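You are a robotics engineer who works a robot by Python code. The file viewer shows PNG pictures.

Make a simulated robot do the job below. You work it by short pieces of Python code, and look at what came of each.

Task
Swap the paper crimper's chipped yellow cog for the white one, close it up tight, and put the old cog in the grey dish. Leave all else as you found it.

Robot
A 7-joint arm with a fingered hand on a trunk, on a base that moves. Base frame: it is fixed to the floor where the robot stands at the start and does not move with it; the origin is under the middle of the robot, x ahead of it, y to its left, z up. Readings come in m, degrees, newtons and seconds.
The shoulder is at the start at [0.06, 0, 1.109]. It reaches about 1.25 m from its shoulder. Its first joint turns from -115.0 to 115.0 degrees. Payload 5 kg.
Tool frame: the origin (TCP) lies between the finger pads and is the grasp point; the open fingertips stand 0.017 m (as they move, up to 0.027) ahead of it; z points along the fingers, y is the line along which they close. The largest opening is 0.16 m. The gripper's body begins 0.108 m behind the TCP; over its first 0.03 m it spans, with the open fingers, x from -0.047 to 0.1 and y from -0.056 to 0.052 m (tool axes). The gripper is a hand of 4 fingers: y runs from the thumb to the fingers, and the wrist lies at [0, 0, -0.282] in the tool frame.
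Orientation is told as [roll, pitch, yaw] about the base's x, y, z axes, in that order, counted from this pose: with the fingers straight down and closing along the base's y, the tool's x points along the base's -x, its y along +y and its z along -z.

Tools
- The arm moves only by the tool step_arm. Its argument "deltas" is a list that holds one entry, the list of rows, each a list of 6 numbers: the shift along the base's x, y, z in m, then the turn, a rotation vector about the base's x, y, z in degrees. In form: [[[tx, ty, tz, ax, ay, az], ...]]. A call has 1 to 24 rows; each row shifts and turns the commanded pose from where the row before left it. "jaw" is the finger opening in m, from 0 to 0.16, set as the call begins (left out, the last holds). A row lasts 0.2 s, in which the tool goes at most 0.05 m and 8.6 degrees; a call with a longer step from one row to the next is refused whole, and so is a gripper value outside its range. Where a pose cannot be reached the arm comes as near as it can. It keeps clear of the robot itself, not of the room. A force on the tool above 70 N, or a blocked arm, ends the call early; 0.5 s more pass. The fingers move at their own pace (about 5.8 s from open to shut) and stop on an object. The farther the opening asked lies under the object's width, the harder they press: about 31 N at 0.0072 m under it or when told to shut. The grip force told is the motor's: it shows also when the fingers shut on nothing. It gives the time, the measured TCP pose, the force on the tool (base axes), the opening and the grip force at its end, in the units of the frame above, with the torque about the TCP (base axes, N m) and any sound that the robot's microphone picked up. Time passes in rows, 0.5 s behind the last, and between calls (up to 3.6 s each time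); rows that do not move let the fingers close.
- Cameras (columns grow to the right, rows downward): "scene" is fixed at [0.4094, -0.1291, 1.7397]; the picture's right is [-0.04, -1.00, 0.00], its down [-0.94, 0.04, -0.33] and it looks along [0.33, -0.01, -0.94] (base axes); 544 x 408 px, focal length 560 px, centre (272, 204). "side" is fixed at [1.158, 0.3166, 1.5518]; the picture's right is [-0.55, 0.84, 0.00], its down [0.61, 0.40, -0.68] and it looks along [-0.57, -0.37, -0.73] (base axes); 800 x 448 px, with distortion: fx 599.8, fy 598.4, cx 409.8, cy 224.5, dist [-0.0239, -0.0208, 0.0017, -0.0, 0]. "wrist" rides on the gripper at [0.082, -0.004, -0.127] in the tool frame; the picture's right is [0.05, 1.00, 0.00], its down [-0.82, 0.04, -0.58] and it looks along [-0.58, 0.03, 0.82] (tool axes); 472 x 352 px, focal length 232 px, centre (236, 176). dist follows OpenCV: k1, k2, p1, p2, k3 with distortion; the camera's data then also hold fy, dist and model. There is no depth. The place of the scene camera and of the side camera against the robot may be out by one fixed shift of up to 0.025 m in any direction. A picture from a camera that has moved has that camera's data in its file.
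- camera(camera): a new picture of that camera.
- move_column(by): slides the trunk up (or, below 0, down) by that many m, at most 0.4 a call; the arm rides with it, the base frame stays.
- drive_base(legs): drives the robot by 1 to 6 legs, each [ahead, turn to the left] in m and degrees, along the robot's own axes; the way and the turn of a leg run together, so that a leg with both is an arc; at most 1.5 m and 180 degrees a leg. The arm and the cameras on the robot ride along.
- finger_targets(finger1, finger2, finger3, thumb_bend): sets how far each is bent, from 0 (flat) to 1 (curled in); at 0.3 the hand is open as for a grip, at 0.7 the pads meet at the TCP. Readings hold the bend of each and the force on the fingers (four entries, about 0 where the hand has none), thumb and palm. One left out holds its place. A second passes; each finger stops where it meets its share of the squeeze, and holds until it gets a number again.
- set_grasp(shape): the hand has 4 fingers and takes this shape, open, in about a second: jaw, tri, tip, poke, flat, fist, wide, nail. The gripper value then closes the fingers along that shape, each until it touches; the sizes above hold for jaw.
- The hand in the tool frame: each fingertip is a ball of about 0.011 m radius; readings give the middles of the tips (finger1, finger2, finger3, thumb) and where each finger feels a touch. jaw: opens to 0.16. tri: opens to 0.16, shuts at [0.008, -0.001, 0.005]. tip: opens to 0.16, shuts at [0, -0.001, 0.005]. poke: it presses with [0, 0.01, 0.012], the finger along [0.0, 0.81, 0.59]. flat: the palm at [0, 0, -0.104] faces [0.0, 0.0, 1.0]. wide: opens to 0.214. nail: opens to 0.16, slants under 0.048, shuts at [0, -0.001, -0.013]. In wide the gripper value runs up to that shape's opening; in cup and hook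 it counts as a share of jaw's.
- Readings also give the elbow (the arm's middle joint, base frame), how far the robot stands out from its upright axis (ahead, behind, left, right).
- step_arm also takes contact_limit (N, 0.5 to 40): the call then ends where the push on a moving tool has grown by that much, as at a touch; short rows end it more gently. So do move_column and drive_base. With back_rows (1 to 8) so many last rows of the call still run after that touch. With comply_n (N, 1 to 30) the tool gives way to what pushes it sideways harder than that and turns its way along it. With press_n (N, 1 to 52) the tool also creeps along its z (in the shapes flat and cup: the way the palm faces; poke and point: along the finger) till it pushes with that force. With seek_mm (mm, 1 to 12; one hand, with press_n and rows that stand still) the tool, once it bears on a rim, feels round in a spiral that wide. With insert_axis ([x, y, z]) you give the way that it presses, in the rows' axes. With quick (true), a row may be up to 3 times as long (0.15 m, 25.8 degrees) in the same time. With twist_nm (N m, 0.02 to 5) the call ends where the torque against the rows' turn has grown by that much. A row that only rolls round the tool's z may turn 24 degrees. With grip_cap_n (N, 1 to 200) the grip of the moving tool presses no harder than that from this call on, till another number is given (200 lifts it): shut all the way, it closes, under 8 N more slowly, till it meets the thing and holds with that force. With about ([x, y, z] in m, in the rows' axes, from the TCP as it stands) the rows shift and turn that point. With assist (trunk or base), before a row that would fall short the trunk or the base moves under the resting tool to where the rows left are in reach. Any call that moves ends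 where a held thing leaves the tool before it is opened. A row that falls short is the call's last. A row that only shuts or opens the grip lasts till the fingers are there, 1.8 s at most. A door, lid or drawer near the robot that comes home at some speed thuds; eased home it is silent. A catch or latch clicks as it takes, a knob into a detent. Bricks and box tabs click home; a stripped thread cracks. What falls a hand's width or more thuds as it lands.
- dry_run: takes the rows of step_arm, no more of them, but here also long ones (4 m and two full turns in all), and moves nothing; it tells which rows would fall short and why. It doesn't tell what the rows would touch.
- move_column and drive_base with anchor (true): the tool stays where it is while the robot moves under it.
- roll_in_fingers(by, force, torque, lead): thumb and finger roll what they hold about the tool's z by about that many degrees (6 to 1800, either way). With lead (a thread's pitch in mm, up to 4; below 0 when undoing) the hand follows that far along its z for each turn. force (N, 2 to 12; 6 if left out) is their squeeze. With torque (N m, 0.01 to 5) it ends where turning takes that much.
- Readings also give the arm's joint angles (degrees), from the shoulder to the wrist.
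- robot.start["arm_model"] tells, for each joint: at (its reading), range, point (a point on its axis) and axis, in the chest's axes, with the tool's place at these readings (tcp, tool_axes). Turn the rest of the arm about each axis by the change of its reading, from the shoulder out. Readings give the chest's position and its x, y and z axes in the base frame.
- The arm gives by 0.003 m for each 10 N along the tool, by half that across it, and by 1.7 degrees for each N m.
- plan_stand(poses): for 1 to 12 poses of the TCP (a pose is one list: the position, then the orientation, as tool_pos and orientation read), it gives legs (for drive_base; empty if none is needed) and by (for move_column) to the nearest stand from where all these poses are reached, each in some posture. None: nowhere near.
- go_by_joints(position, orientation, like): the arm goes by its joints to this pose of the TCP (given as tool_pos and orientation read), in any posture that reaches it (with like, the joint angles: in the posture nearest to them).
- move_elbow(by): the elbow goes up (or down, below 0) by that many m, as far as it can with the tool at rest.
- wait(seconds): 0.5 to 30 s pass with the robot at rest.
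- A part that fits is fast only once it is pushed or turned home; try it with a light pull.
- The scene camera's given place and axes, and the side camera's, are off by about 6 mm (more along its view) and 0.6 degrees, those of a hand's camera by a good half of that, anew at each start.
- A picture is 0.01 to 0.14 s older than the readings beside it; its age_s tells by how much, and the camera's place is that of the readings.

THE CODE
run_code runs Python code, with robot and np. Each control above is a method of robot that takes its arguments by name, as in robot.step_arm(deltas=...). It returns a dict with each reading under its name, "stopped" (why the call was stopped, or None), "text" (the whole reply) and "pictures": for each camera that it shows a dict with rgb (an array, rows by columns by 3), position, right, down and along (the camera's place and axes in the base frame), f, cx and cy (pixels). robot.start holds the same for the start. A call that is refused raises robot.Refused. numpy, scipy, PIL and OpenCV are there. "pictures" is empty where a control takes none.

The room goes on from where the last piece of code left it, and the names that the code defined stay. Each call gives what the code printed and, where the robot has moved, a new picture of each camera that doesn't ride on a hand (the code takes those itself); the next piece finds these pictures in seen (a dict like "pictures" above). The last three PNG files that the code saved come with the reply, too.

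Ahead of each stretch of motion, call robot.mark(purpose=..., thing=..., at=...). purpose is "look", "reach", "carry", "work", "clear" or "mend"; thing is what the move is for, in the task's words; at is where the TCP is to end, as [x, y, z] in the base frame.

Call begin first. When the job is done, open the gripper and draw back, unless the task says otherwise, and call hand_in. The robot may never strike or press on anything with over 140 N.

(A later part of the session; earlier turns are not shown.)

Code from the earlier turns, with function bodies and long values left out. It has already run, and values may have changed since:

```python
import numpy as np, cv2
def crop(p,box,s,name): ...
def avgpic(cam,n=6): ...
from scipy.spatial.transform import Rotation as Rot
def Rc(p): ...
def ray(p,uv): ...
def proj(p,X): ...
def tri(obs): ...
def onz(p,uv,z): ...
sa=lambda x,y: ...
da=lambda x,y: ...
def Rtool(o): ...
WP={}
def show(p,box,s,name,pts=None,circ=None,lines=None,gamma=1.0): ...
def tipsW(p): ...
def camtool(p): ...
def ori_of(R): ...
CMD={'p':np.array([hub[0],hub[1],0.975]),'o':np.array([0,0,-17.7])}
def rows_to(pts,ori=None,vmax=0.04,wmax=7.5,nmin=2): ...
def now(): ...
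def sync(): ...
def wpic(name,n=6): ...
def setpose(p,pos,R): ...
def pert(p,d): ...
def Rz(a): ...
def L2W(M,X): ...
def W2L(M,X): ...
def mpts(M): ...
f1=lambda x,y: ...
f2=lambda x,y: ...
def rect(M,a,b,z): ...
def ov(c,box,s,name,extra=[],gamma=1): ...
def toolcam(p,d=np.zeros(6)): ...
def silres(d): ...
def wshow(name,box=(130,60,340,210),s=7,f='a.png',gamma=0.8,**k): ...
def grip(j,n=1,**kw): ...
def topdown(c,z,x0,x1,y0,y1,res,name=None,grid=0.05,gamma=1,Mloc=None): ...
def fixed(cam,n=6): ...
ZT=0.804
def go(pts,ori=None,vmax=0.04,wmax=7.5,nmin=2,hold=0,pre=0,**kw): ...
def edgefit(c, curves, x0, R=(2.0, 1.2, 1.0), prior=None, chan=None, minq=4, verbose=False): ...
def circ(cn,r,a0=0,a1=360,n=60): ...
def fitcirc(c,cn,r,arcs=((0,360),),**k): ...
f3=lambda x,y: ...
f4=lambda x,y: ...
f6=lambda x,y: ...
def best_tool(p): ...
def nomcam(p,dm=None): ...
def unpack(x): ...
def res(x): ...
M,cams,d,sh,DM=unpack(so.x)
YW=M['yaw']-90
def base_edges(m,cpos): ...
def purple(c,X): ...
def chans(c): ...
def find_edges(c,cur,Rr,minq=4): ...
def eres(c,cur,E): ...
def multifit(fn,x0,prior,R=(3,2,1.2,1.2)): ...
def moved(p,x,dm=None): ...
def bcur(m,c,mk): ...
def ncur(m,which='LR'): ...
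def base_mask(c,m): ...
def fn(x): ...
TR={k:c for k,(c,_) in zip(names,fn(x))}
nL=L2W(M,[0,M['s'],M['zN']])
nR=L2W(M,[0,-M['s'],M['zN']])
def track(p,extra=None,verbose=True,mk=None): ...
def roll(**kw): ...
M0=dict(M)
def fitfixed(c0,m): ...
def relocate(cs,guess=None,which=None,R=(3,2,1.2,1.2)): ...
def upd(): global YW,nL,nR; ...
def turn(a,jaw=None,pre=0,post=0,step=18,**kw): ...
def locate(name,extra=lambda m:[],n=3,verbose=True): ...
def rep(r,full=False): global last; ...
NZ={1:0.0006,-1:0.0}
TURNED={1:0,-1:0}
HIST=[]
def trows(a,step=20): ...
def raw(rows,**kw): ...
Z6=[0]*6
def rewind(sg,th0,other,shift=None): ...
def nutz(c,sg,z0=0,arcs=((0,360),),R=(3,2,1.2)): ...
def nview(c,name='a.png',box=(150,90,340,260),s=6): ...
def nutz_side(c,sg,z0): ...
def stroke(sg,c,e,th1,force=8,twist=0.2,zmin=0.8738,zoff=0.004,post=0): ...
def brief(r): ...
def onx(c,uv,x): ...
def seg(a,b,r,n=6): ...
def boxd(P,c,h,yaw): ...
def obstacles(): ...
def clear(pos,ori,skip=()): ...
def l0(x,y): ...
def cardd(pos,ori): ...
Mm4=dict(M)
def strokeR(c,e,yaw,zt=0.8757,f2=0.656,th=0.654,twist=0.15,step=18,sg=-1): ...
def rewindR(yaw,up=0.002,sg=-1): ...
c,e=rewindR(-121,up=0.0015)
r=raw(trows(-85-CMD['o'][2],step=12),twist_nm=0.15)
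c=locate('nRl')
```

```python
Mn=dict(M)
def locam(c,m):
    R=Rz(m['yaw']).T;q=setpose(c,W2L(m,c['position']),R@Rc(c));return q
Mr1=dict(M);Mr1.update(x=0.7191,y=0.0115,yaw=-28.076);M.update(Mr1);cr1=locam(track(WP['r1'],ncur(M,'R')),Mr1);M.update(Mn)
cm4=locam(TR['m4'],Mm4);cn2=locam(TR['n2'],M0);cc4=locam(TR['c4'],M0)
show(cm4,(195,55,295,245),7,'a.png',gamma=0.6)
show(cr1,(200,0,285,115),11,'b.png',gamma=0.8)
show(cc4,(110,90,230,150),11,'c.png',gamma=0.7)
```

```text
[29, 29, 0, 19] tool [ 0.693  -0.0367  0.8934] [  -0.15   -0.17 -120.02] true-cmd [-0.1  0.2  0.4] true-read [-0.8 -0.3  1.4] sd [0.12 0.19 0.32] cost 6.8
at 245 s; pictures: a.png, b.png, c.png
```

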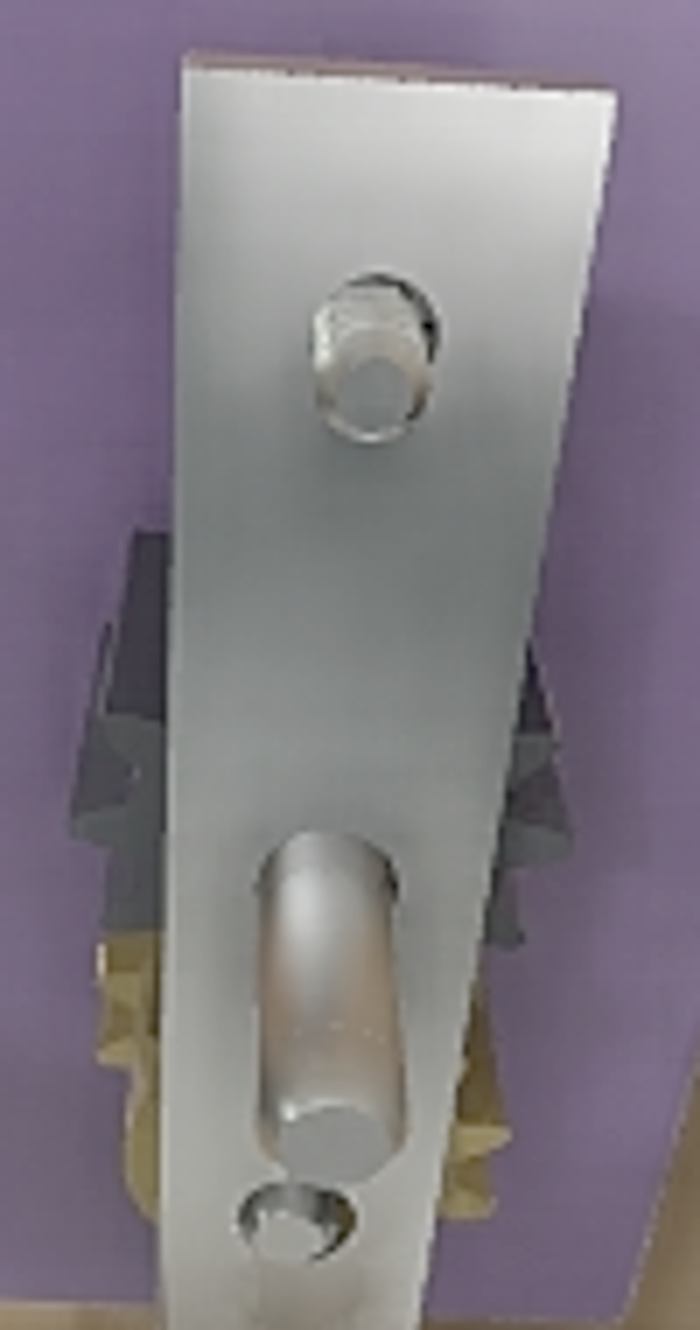

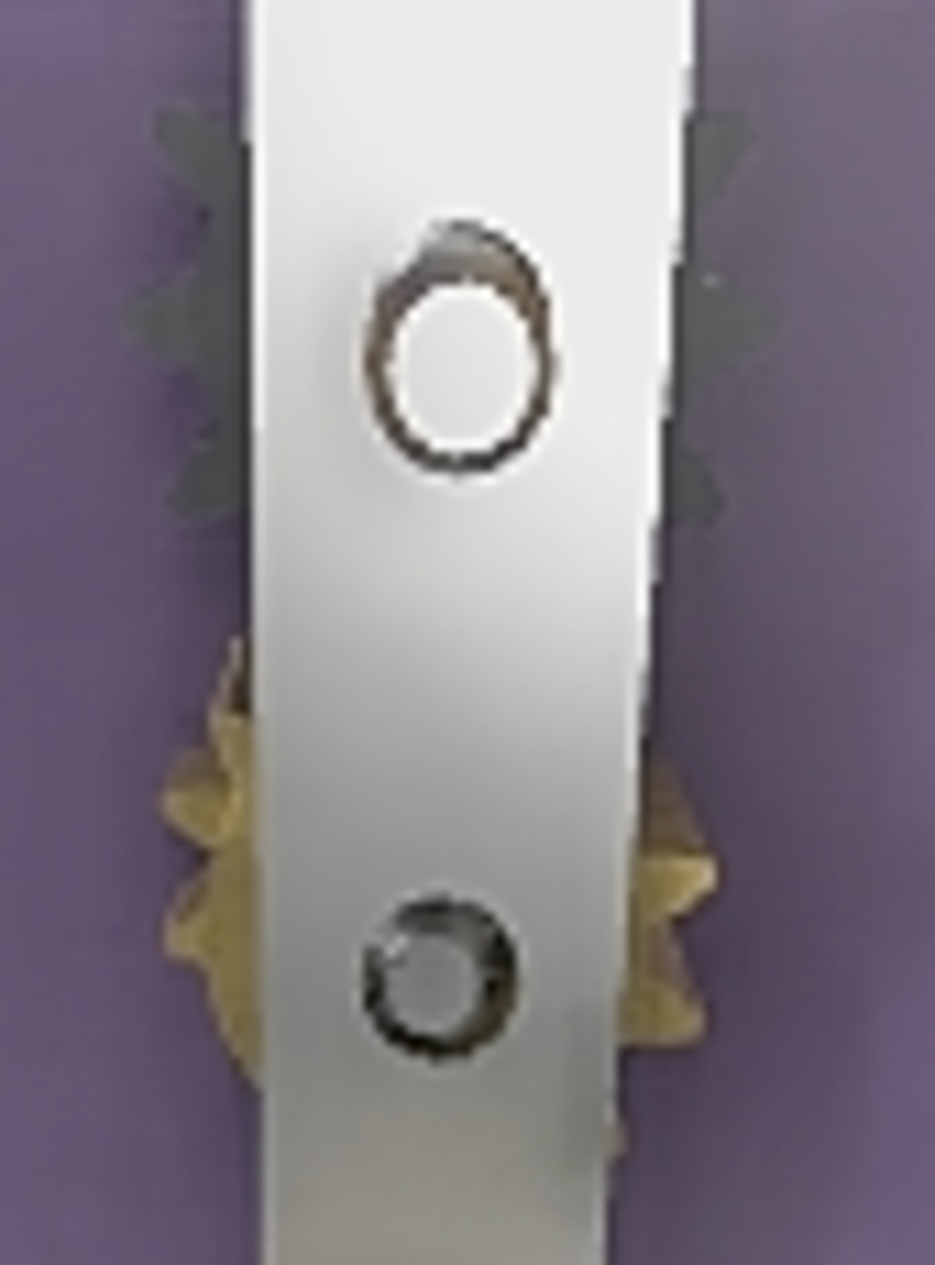

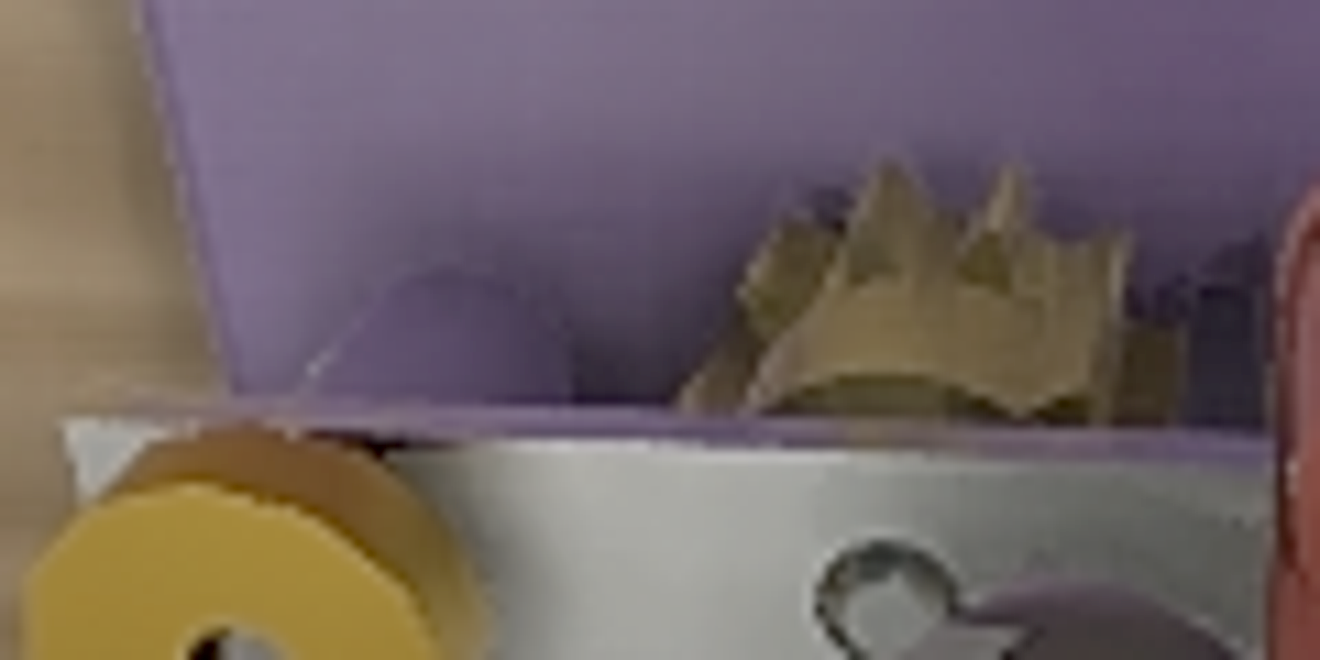

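```python
fa=lambda x,y:np.array([195+x/7,55+y/7]);fb=lambda x,y:np.array([200+x/11,y/11]);fc=lambda x,y:np.array([110+x/11,90+y/11])
for nm,a,b in [('dark near',(70,828),(127,320)),('dark far',(573,845),(778,330)),('dark far-',(522,942),(720,508)),('dark near+',(104,718),(156,122)),('yel far',(511,1135),(718,874)),('yel far2',(497,1212),(704,1030)),('shaft top',(334,1143),(461,367)),('pin top',(287,1238),(432,985)),('pin hole',(296,1222),(441,977))]:
    X,e_=tri([(cm4,fa(*a)),(cr1,fb(*b))]);print(nm,(X*1000).round(1),e_)
def ony(c,uv,y):
    o,d=ray(c,uv);return o+d*(y-o[1])/d[1]
print('stud top',ony(cm4,fa(373,395),0.0552),'plate corners',onz(cm4,fa(184,68),0.0368),onz(cm4,fa(619,92),0.0368))
y=onz(cm4,fa(400,80),0.0368)[1];print('plate bottom',ony(cm4,fa(400,65),y))
y=onz(cn2,(160+480/6,90+321/6),0.0368)[1];print('plate bottom',ony(cn2,(160+480/6,90+299/6),y))
print('stud hole',onz(cm4,fa(310,337),0.0368),onz(cm4,fa(442,337),0.0368),'shaft hole',onz(cm4,fa(256,885),0.0368),onz(cm4,fa(401,885),0.0368),'pin hole',onz(cm4,fa(236,1222),0.0368),onz(cm4,fa(357,1222),0.0368))
print('shaft',onz(cm4,fa(256,1125),0.059),onz(cm4,fa(409,1125),0.059),'stud',onz(cm4,fa(313,385),0.044),onz(cm4,fa(433,385),0.044))
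```

```text
dark near [-17.8  16.7  30.6] [array([-0.1, -0. ]), array([0.1, 0. ])]
dark far [18.6 16.9 30.1] [array([-0.3,  0. ]), array([ 0.3, -0.1])]
dark far- [16.1  8.2 30.7] [array([-0.3,  0. ]), array([ 0.2, -0. ])]
dark near+ [-15.7  25.7  30. ] [array([-0.7, -0. ]), array([0.6, 0. ])]
yel far [ 17.8 -11.6  31.3] [array([-0.4,  0. ]), array([ 0.3, -0. ])]
yel far2 [ 17.9 -21.2  31.1] [array([-0.5,  0. ]), array([ 0.4, -0.1])]
shaft top [ 0.2 16.9 61. ] [array([-0.5,  0. ]), array([ 0.4, -0. ])]
pin top [ -0.1 -16.7  38.7] [array([0.1, 0. ]), array([-0.,  0.])]
pin hole [  0.5 -16.7  37. ] [array([-0.1,  0. ]), array([ 0.1, -0. ])]
stud top [-0.0001  0.0552  0.0459] plate corners [-0.0105  0.0683  0.0368] [0.0117 0.0685 0.0368]
plate bottom [0.0008 0.0684 0.0326]
plate bottom [0.0006 0.0683 0.0316]
stud hole [-0.0032  0.055   0.0368] [0.0041 0.0554 0.0368] shaft hole [-0.0043  0.017   0.0368] [0.0057 0.0175 0.0368] pin hole [-0.0043 -0.0172  0.0368] [ 0.0055 -0.0167  0.0368]
shaft [-0.004   0.0161  0.059 ] [0.0049 0.0166 0.059 ] stud [-0.0031  0.0549  0.044 ] [0.0031 0.0552 0.044 ]
at 245 s; pictures: none, as the robot has not moved
```

```python
NRP=L2W(M,[0.150,-0.014,0])[:2];print(NRP)
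for yw in (-85,-75,-65,-55): print(yw,clear([*NRP,ZT+0.018],[0,0,yw]),cardd([*NRP,ZT+0.018],[0,0,yw]))
print(clear([*L2W(M,[0.097,-0.014,0])[:2],0.827],[0,0,M['yaw']]))
yw=max((-85,-75,-65),key=lambda y:min(20,clear([*NRP,ZT+0.018],[0,0,y])[0][1]));NRY=yw
robot.mark(purpose='carry',thing='right thumb nut',at=[*NRP,ZT+0.018])
CMD['p']=c['T'].copy()
go([CMD['p']+[0,0,0.028],[*NRP,0.88],[*NRP,ZT+0.024]],[0,0,yw],vmax=0.03)
go([*NRP,ZT+0.0165],vmax=0.002,contact_limit=2)
p=wpic('nRp0',3)
robot.mark(purpose='clear',thing='right thumb nut',at=[*NRP,0.9])
go(CMD['p']+[0,0,0.001],jaw=0.036,hold=2)
p=wpic('nRp');show(p,(150,90,340,260),6,'a.png',gamma=0.8)
```

```text
[ 0.8427 -0.0473]
-85 [('card2_0', -20), ('card2_1', -12), ('card2_2', 35)] (54, 65)
-75 [('card2_0', -8), ('card2_1', 5), ('dish', 26)] (54, 65)
-65 [('card2_0', 8), ('dish', 9), ('card2_1', 23)] (54, 65)
-55 [('dish', -6), ('card2_0', 24), ('card2_1', 40)] (54, 65)
[('base', 10), ('crank', 15), ('battery', 23)]
time_s: 246.9 | tool_pos: [0.8456, -0.0474, 0.8282] | orientation: [-0.3, 0.0, -64.9] | contact_force: [0.8, 0.2, -1.5] | ft_torque: [0.0, -0.01, 0.01] | gripper_width: 0.0224 | grip_force: 9.4 | finger forces: [0.1, 7.2, 0.0, 0.0, 6.9, 0.0] | fingertips: [[0.0298, 0.0953, 0.0037], [0.0, 0.0212, 0.0057], [-0.0304, 0.0947, 0.0042], [-0.001, -0.0226, 0.0029]] | touch: [-, [0.0014, 0.0121, 0.0055], -, [-0.0002, -0.013, 0.0057]]
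  cmd [ 0.8427 -0.0473  0.828 ] [  0.   0. -65.] cam [ 0.8451 -0.0466  0.8298] [ -0.2   -0.12 -64.77]
time_s: 248.7 | tool_pos: [0.8435, -0.0482, 0.8196] | orientation: [-0.3, 0.0, -64.9] | contact_force: [0.0, 0.5, -0.9] | ft_torque: [0.01, 0.03, 0.01] | gripper_width: 0.0224 | grip_force: 9.2 | finger forces: [0.0, 7.2, 0.1, 0.0, 6.9, 0.1] | fingertips: [[0.0298, 0.0953, 0.0037], [0.0, 0.0212, 0.0057], [-0.0304, 0.0947, 0.0042], [-0.001, -0.0226, 0.0029]] | touch: [-, [0.0008, 0.0126, 0.0055], -, [-0.0016, -0.0128, 0.0061]]
  cmd [ 0.8427 -0.0473  0.8205] [  0.   0. -65.] cam [ 0.8437 -0.0462  0.8215] [ -0.19  -0.14 -64.86]
time_s: 250.8 | tool_pos: [0.8431, -0.0473, 0.8219] | orientation: [-0.3, 0.0, -64.9] | contact_force: [-0.3, -0.1, -0.3] | mean force: [0.4, -0.05, -0.04] | ft_torque: [-0.02, 0.0, -0.02] | gripper_width: 0.0356 | grip_force: 0.1 | finger forces: [0.0, 0.0, 0.0, 0.1, 0.0, 0.0] | fingertips: [[0.0297, 0.1181, -0.0096], [0.0007, 0.0275, 0.0057], [-0.0308, 0.1247, -0.0153], [-0.0002, -0.0306, 0.0039]]
  cmd [ 0.8427 -0.0473  0.8215] [  0.   0. -65.] cam [ 0.8424 -0.0464  0.8224] [ -0.22  -0.15 -64.92]
at 251 s; pictures: scene, side, a.png
```

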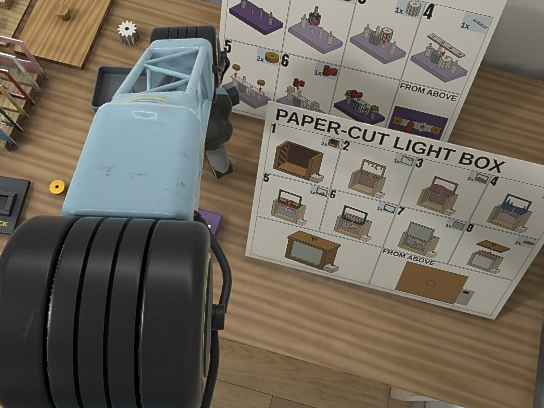

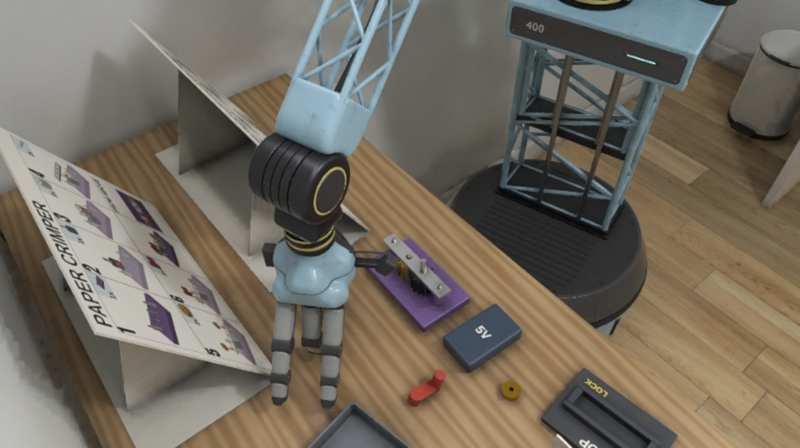

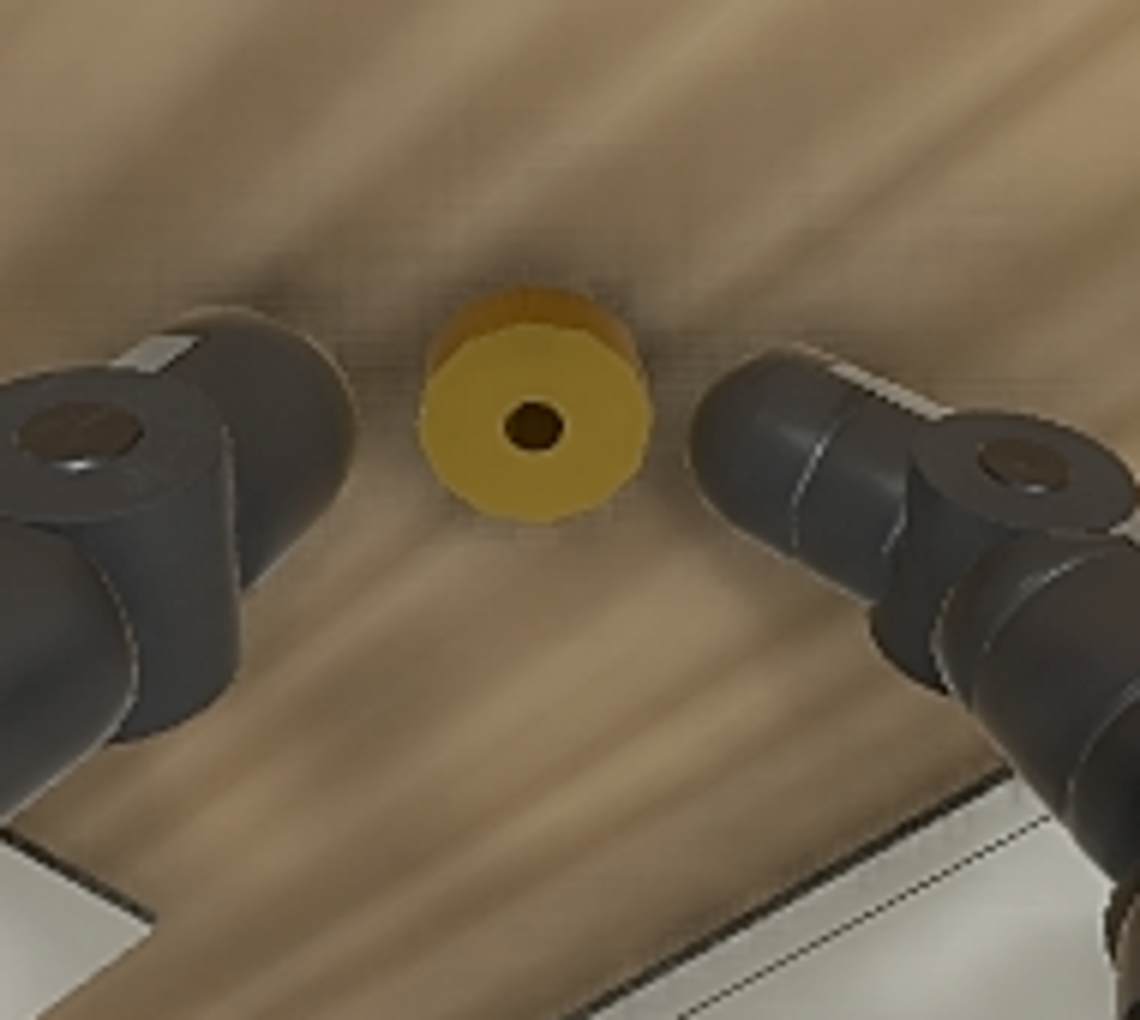

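```python
def pathclear(pts,ori,skip=(),**k):
    rows=np.array(rows_to(pts,ori,**k));p=CMD['p'].copy();R=Rtool(CMD['o']);out=[]
    for a in rows:
        p=p+a[:3];R=Rot.from_rotvec(a[3:],degrees=True).as_matrix()@R;out.append(min(clear(p,ori_of(R),skip+('card1',))[0],('card1',cardd(p,ori_of(R))[0]),key=lambda a:a[1]))
    print(out);return min(a[1] for a in out)
cn,rr=fitcirc(moved(p,np.zeros(6)),onz(moved(p,np.zeros(6)),(150+534/6,90+426/6),ZT+0.012),0.0128);NRP=cn[:2];print(cn,rr)
PG=L2W(M,[0,-0.001,0.0423])
robot.mark(purpose='reach',thing='bridge plate',at=list(PG))
path=[CMD['p']+[-0.003,0,0.095],[*PG[:2],0.92],[*PG[:2],0.893]]
assert pathclear(path,[0,0,YW],skip=('works','shaft'))>5
go(path,[0,0,YW],jaw=0.034,vmax=0.035,hold=2)
c=locate('p1',n=5);CMD['p']=c['T'].copy();PG=L2W(M,[0,-0.001,0.0423])
go(PG,vmax=0.008,contact_limit=2.5,hold=1)
c=locate('p2',n=5);CMD['p']=c['T'].copy();print((PG-c['T'])@c['R'])
show(c,(150,20,340,260),5,'a.png',gamma=0.8)
```

```text
[ 0.8427 -0.0454  0.816 ] 0.012471504680747907
[('card2_0', 5), ('card2_0', -1), ('card2_1', 5), ('card2_2', 31), ('card2_1', 55), ('base', 83), ('base', 84), ('base', 67), ('base', 58)]
Traceback (most recent call last):
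  File "code55", line 11, in <module>
    assert pathclear(path,[0,0,YW],skip=('works','shaft'))>5
           ^^^^^^^^^^^^^^^^^^^^^^^^^^^^^^^^^^^^^^^^^^^^^^^^^
AssertionError
at 251 s; pictures: none, as the robot has not moved
```

```python
ROT=[0,1]
def rows_to(pts,ori=None,vmax=0.04,wmax=7.5,nmin=2):
    pts=np.vstack([CMD['p'],np.atleast_2d(np.array(pts,float))])
    if len(pts)>2:
        q=[pts[0]]
        for i in range(1,len(pts)-1):
            a,b,c=pts[i-1:i+2];la,lc=np.linalg.norm(a-b),np.linalg.norm(c-b);rr=min(0.025,la*0.4,lc*0.4)
            A=b+(a-b)/la*rr;C=b+(c-b)/lc*rr
            q+=[(1-t)**2*A+2*t*(1-t)*b+t*t*C for t in np.linspace(0,1,8)]
        pts=np.array(q+[pts[-1]])
    s=np.r_[0,np.cumsum(np.linalg.norm(np.diff(pts,axis=0),axis=1))];L=s[-1]
    rv=np.zeros(3) if ori is None else Rot.from_matrix(Rtool(ori)@Rtool(CMD['o']).T).as_rotvec(degrees=True)
    for n in range(nmin,25):
        k=np.arange(n)+0.5;w=np.minimum(1,np.minimum(k,n-k)/2.0);w/=w.sum();u=np.r_[0,np.cumsum(w)]
        wr=np.diff(np.clip((u-ROT[0])/(ROT[1]-ROT[0]),0,1))
        if w.max()*L<=vmax and wr.max()*np.linalg.norm(rv)<=wmax:break
    Pp=np.array([np.interp(u*L,s,pts[:,i]) for i in range(3)]).T
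    return np.c_[np.diff(Pp,axis=0),np.outer(wr,rv)].tolist()
ROT=[0.2,0.92]
assert pathclear(path,[0,0,YW],skip=('works','shaft'))>5
go(path,[0,0,YW],jaw=0.034,vmax=0.035,hold=2);ROT=[0,1]
c=locate('p1',n=5);CMD['p']=c['T'].copy();PG=L2W(M,[0,-0.001,0.0423])
go(PG,vmax=0.008,contact_limit=2.5,hold=1)
c=locate('p2',n=5);CMD['p']=c['T'].copy();print((PG-c['T'])@c['R'])
show(c,(150,20,340,260),5,'a.png',gamma=0.8)
```

```text
[('card2_0', 8), ('card2_0', 8), ('card2_0', 18), ('card2_1', 19), ('card2_1', 37), ('card2_1', 52), ('card2_1', 75), ('base', 84), ('base', 84), ('base', 65), ('base', 58)]
time_s: 253.9 | tool_pos: [0.7066, 0.0166, 0.8931] | orientation: [0.2, -0.1, -109.4] | contact_force: [-0.4, -0.3, 0.4] | mean force: [0.12, 0.18, -0.19] | ft_torque: [0.02, -0.01, 0.04] | gripper_width: 0.0338 | grip_force: 0.1 | finger forces: [0.1, 0.1, 0.0, 0.1, 0.0, 0.0] | fingertips: [[0.03, 0.1246, -0.0151], [0.0, 0.0266, 0.006], [-0.0308, 0.1247, -0.0153], [-0.0002, -0.0306, 0.0039]]
  cmd [0.706  0.0158 0.893 ] [   0.        0.     -109.8273] cam [0.7063 0.0167 0.8942] [   0.09   -0.27 -109.54]
crimper [  0.7063   0.0166 -19.9571] moved [-0.  -0.1 -0.1] tool [0.7064 0.0163 0.893 ] [   0.1   -0.2 -109.5] true-cmd [ 0.4  0.6 -0. ] true-read [-0.2 -0.3 -0.1] cost 17
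time_s: 255.8 | tool_pos: [0.707, 0.016, 0.8604] | orientation: [0.1, -0.1, -109.4] | contact_force: [-0.5, 0.3, -0.4] | ft_torque: [0.02, -0.07, 0.02] | gripper_width: 0.0338 | grip_force: 0.1 | finger forces: [0.0, 0.1, 0.1, 0.0, 0.1, 0.2] | fingertips: [[0.03, 0.1246, -0.0151], [0.0, 0.0266, 0.006], [-0.0308, 0.1247, -0.0153], [-0.0002, -0.0306, 0.0039]]
  cmd [0.7059 0.0157 0.8598] [   0.        0.     -109.8273] cam [0.7062 0.0161 0.8623] [   0.04   -0.2  -109.53]
crimper [  0.7063   0.0167 -19.9585] moved [ 0.   0.1 -0. ] tool [0.7059 0.0158 0.8602] [   0.1   -0.1 -109.5] true-cmd [-0.1  0.1  0.4] true-read [-1.1 -0.2 -0.2] cost 15
[-0.      0.0001  0.0004]
at 256 s; pictures: scene, side, a.png
```

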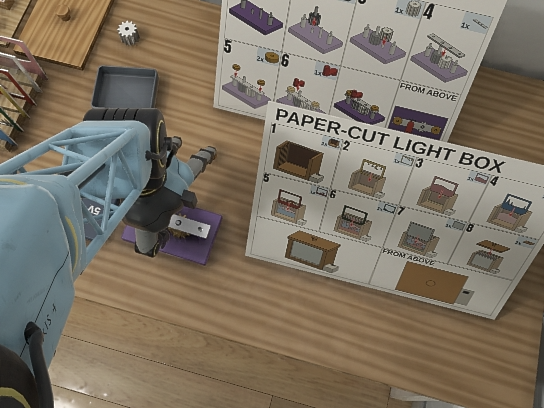

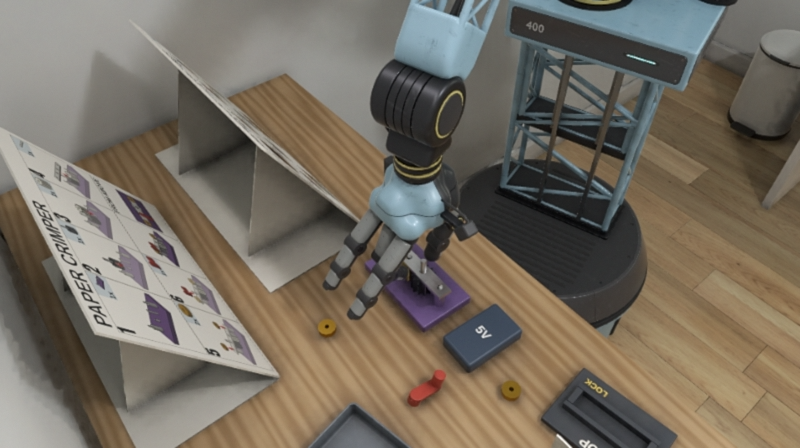

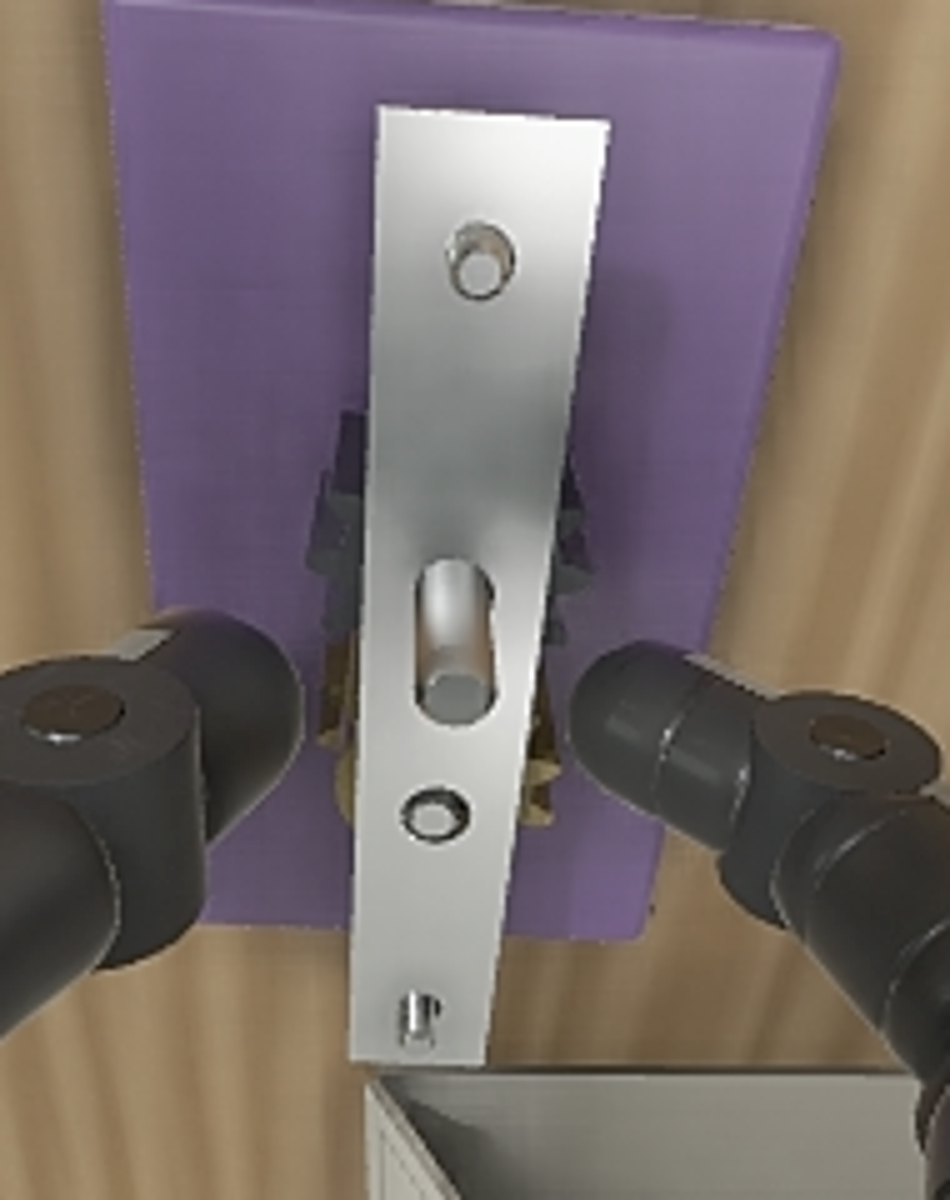

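```python
TR['p2']=c
r=raw([[0,0,-0.0007,0,0,0],Z6,Z6,Z6,Z6],jaw=0.0,grip_cap_n=9)
c=locate('p3',n=4);TR['p3']=c;show(c,(150,10,340,260),5,'a.png',gamma=0.8)
robot.mark(purpose='work',thing='bridge plate',at=list(PG+[0,0,0.04]))
go(CMD['p']+[0,0,0.006],vmax=0.002,contact_limit=4,hold=2)
c=locate('p4',n=4);TR['p4']=c;show(c,(150,10,340,260),5,'b.png',gamma=0.8)
show(c['fx'][1],(360,220,480,340),8,'c.png',gamma=0.8)
```

```text
time_s: 258.7 | tool_pos: [0.7062, 0.0171, 0.8589] | orientation: [0.2, -0.1, -109.4] | contact_force: [3.4, 0.2, 2.0] | mean force: [1.14, 0.16, 0.6] | ft_torque: [-0.04, -0.04, 0.01] | gripper_width: 0.0184 | grip_force: 5.5 | finger forces: [0.0, 6.0, 0.0, 0.0, 3.0, 0.0] | fingertips: [[0.0299, 0.1043, 0.0002], [0.0003, 0.0201, 0.0063], [-0.0306, 0.1043, -0.0003], [-0.0002, -0.021, 0.0041]] | touch: [-, [0.0005, 0.0126, 0.0084], -, [0.0001, -0.0114, 0.0041]]
crimper [  0.7063   0.0168 -19.9556] moved [-0.  0.  0.] tool [0.7052 0.0162 0.859 ] [   0.2   -0.2 -109.4] true-cmd [-0.7  0.4 -0.5] true-read [-1.  -0.9  0.1] cost 15
time_s: 260.8 | tool_pos: [0.7061, 0.0152, 0.8634] | orientation: [0.2, -0.1, -109.4] | contact_force: [1.2, 2.6, -1.5] | mean force: [1.54, 2.69, -1.34] | ft_torque: [0.02, -0.04, 0.02] | gripper_width: 0.0173 | grip_force: 9.6 | finger forces: [0.0, 7.8, 0.0, 0.0, 7.2, 0.0] | fingertips: [[0.0307, 0.0949, 0.0041], [0.0005, 0.0186, 0.0055], [-0.0299, 0.0959, 0.0037], [-0.0002, -0.021, 0.0041]] | touch: [-, [0.0003, 0.0106, 0.0067], -, [0.0, -0.0106, 0.0064]]
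  cmd [0.7059 0.0158 0.8655] [   0.        0.     -109.8273] cam [0.7061 0.0153 0.8648] [   0.01   -0.21 -109.37]
crimper [  0.7063   0.0167 -19.9319] moved [ 0.1 -0.   0. ] tool [0.7055 0.015  0.8636] [   0.1   -0.2 -109.4] true-cmd [-0.3 -0.8 -1.9] true-read [-0.6 -0.2  0.2] cost 16
at 261 s; pictures: scene, side, a.png, b.png, c.png
```

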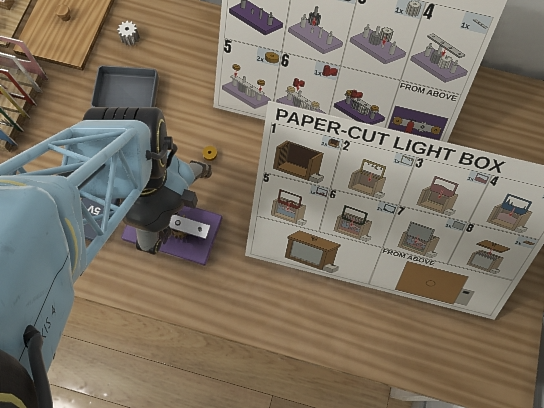

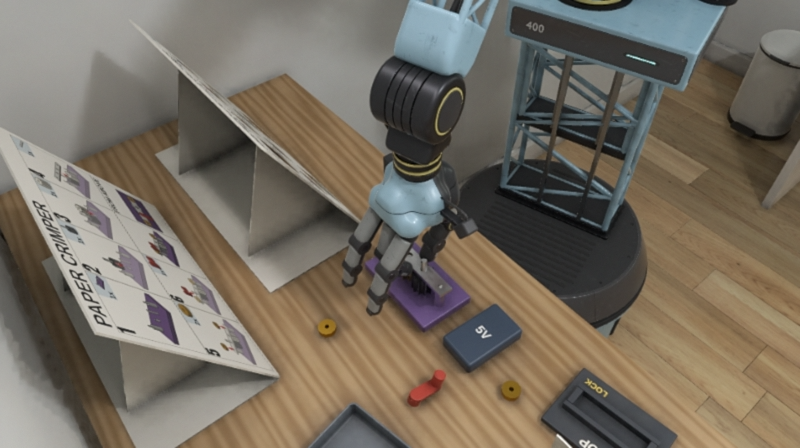

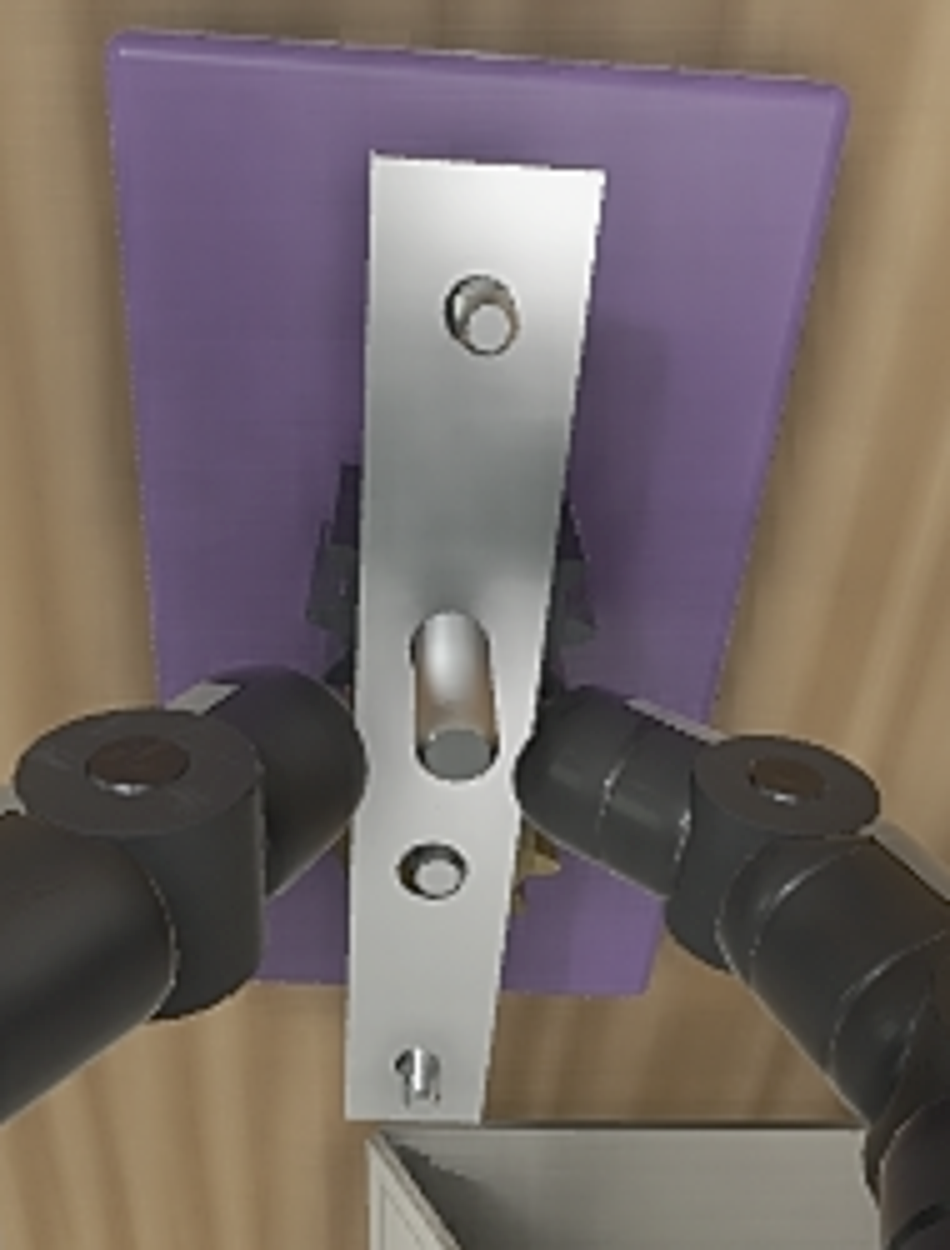

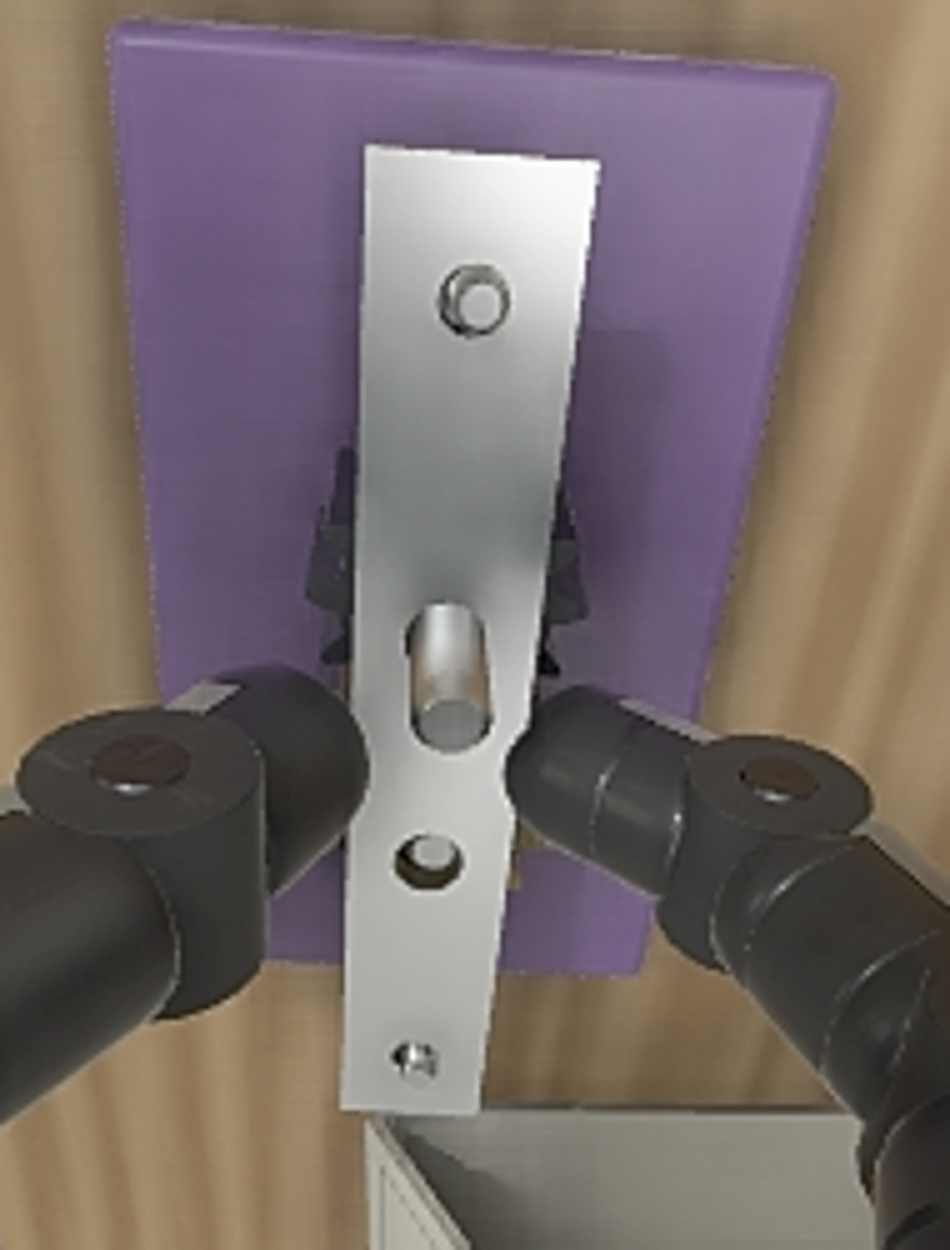

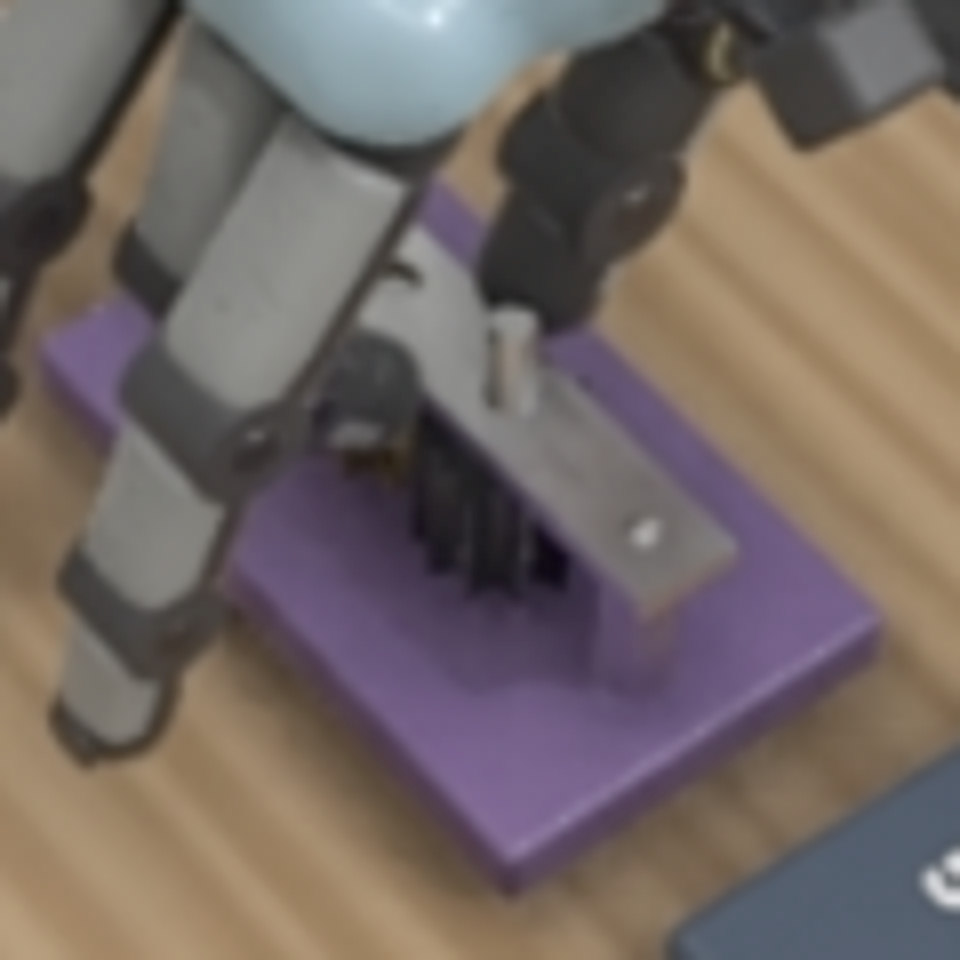

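```python
def shaftz(c,z0=0.061,R=(3,1.5)):
    x=multifit(lambda x:[(c,[(circ(L2W(M,[x[1],0.0169,x[0]]),0.0035,n=30),'rgb')])],[z0,0],lambda x:x[1:]/0.001,R=R);return x*1000
def pview(c,name='a.png'):
    show(c,(150,10,340,260),5,name,gamma=0.8,circ=[(L2W(M,[0,0.0169,0.061]),0.0035)])
go(CMD['p']+[0.0006,0.001,0.009],vmax=0.002,contact_limit=4,hold=2)
c=locate('p5',n=4);pview(c)
show(c['fx'][1],(360,220,480,340),8,'c.png',gamma=0.8,circ=[(L2W(M,[0,0.0169,0.061]),0.0035),(L2W(M,[0,0.0169,0.0]),0.018)])
```

```text
time_s: 262.8 | tool_pos: [0.7054, 0.0156, 0.8732] | orientation: [0.2, -0.1, -109.4] | contact_force: [1.4, -0.3, -0.1] | mean force: [0.83, 0.16, -0.45] | ft_torque: [0.01, 0.0, -0.04] | gripper_width: 0.0177 | grip_force: 4.1 | finger forces: [0.0, 3.7, 0.1, 0.0, 3.1, 0.0] | fingertips: [[0.0305, 0.105, 0.0002], [-0.0007, 0.0192, 0.0072], [-0.0307, 0.1057, -0.0015], [-0.0003, -0.0217, 0.004]] | touch: [-, [-0.0003, 0.011, 0.0068], -, [0.0009, -0.0115, 0.0056]]
  cmd [0.7065 0.0168 0.8745] [   0.        0.     -109.8273] cam [0.7053 0.0172 0.8754] [   0.18   -0.28 -109.58]
crimper [  0.7063   0.0166 -19.9788] moved [-0.  -0.1 -0. ] tool [0.7048 0.016  0.8736] [   0.2   -0.2 -109.5] true-cmd [-1.6 -0.7 -0.9] true-read [-0.6  0.4  0.4] cost 15
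at 263 s; pictures: scene, side, a.png, c.png
```

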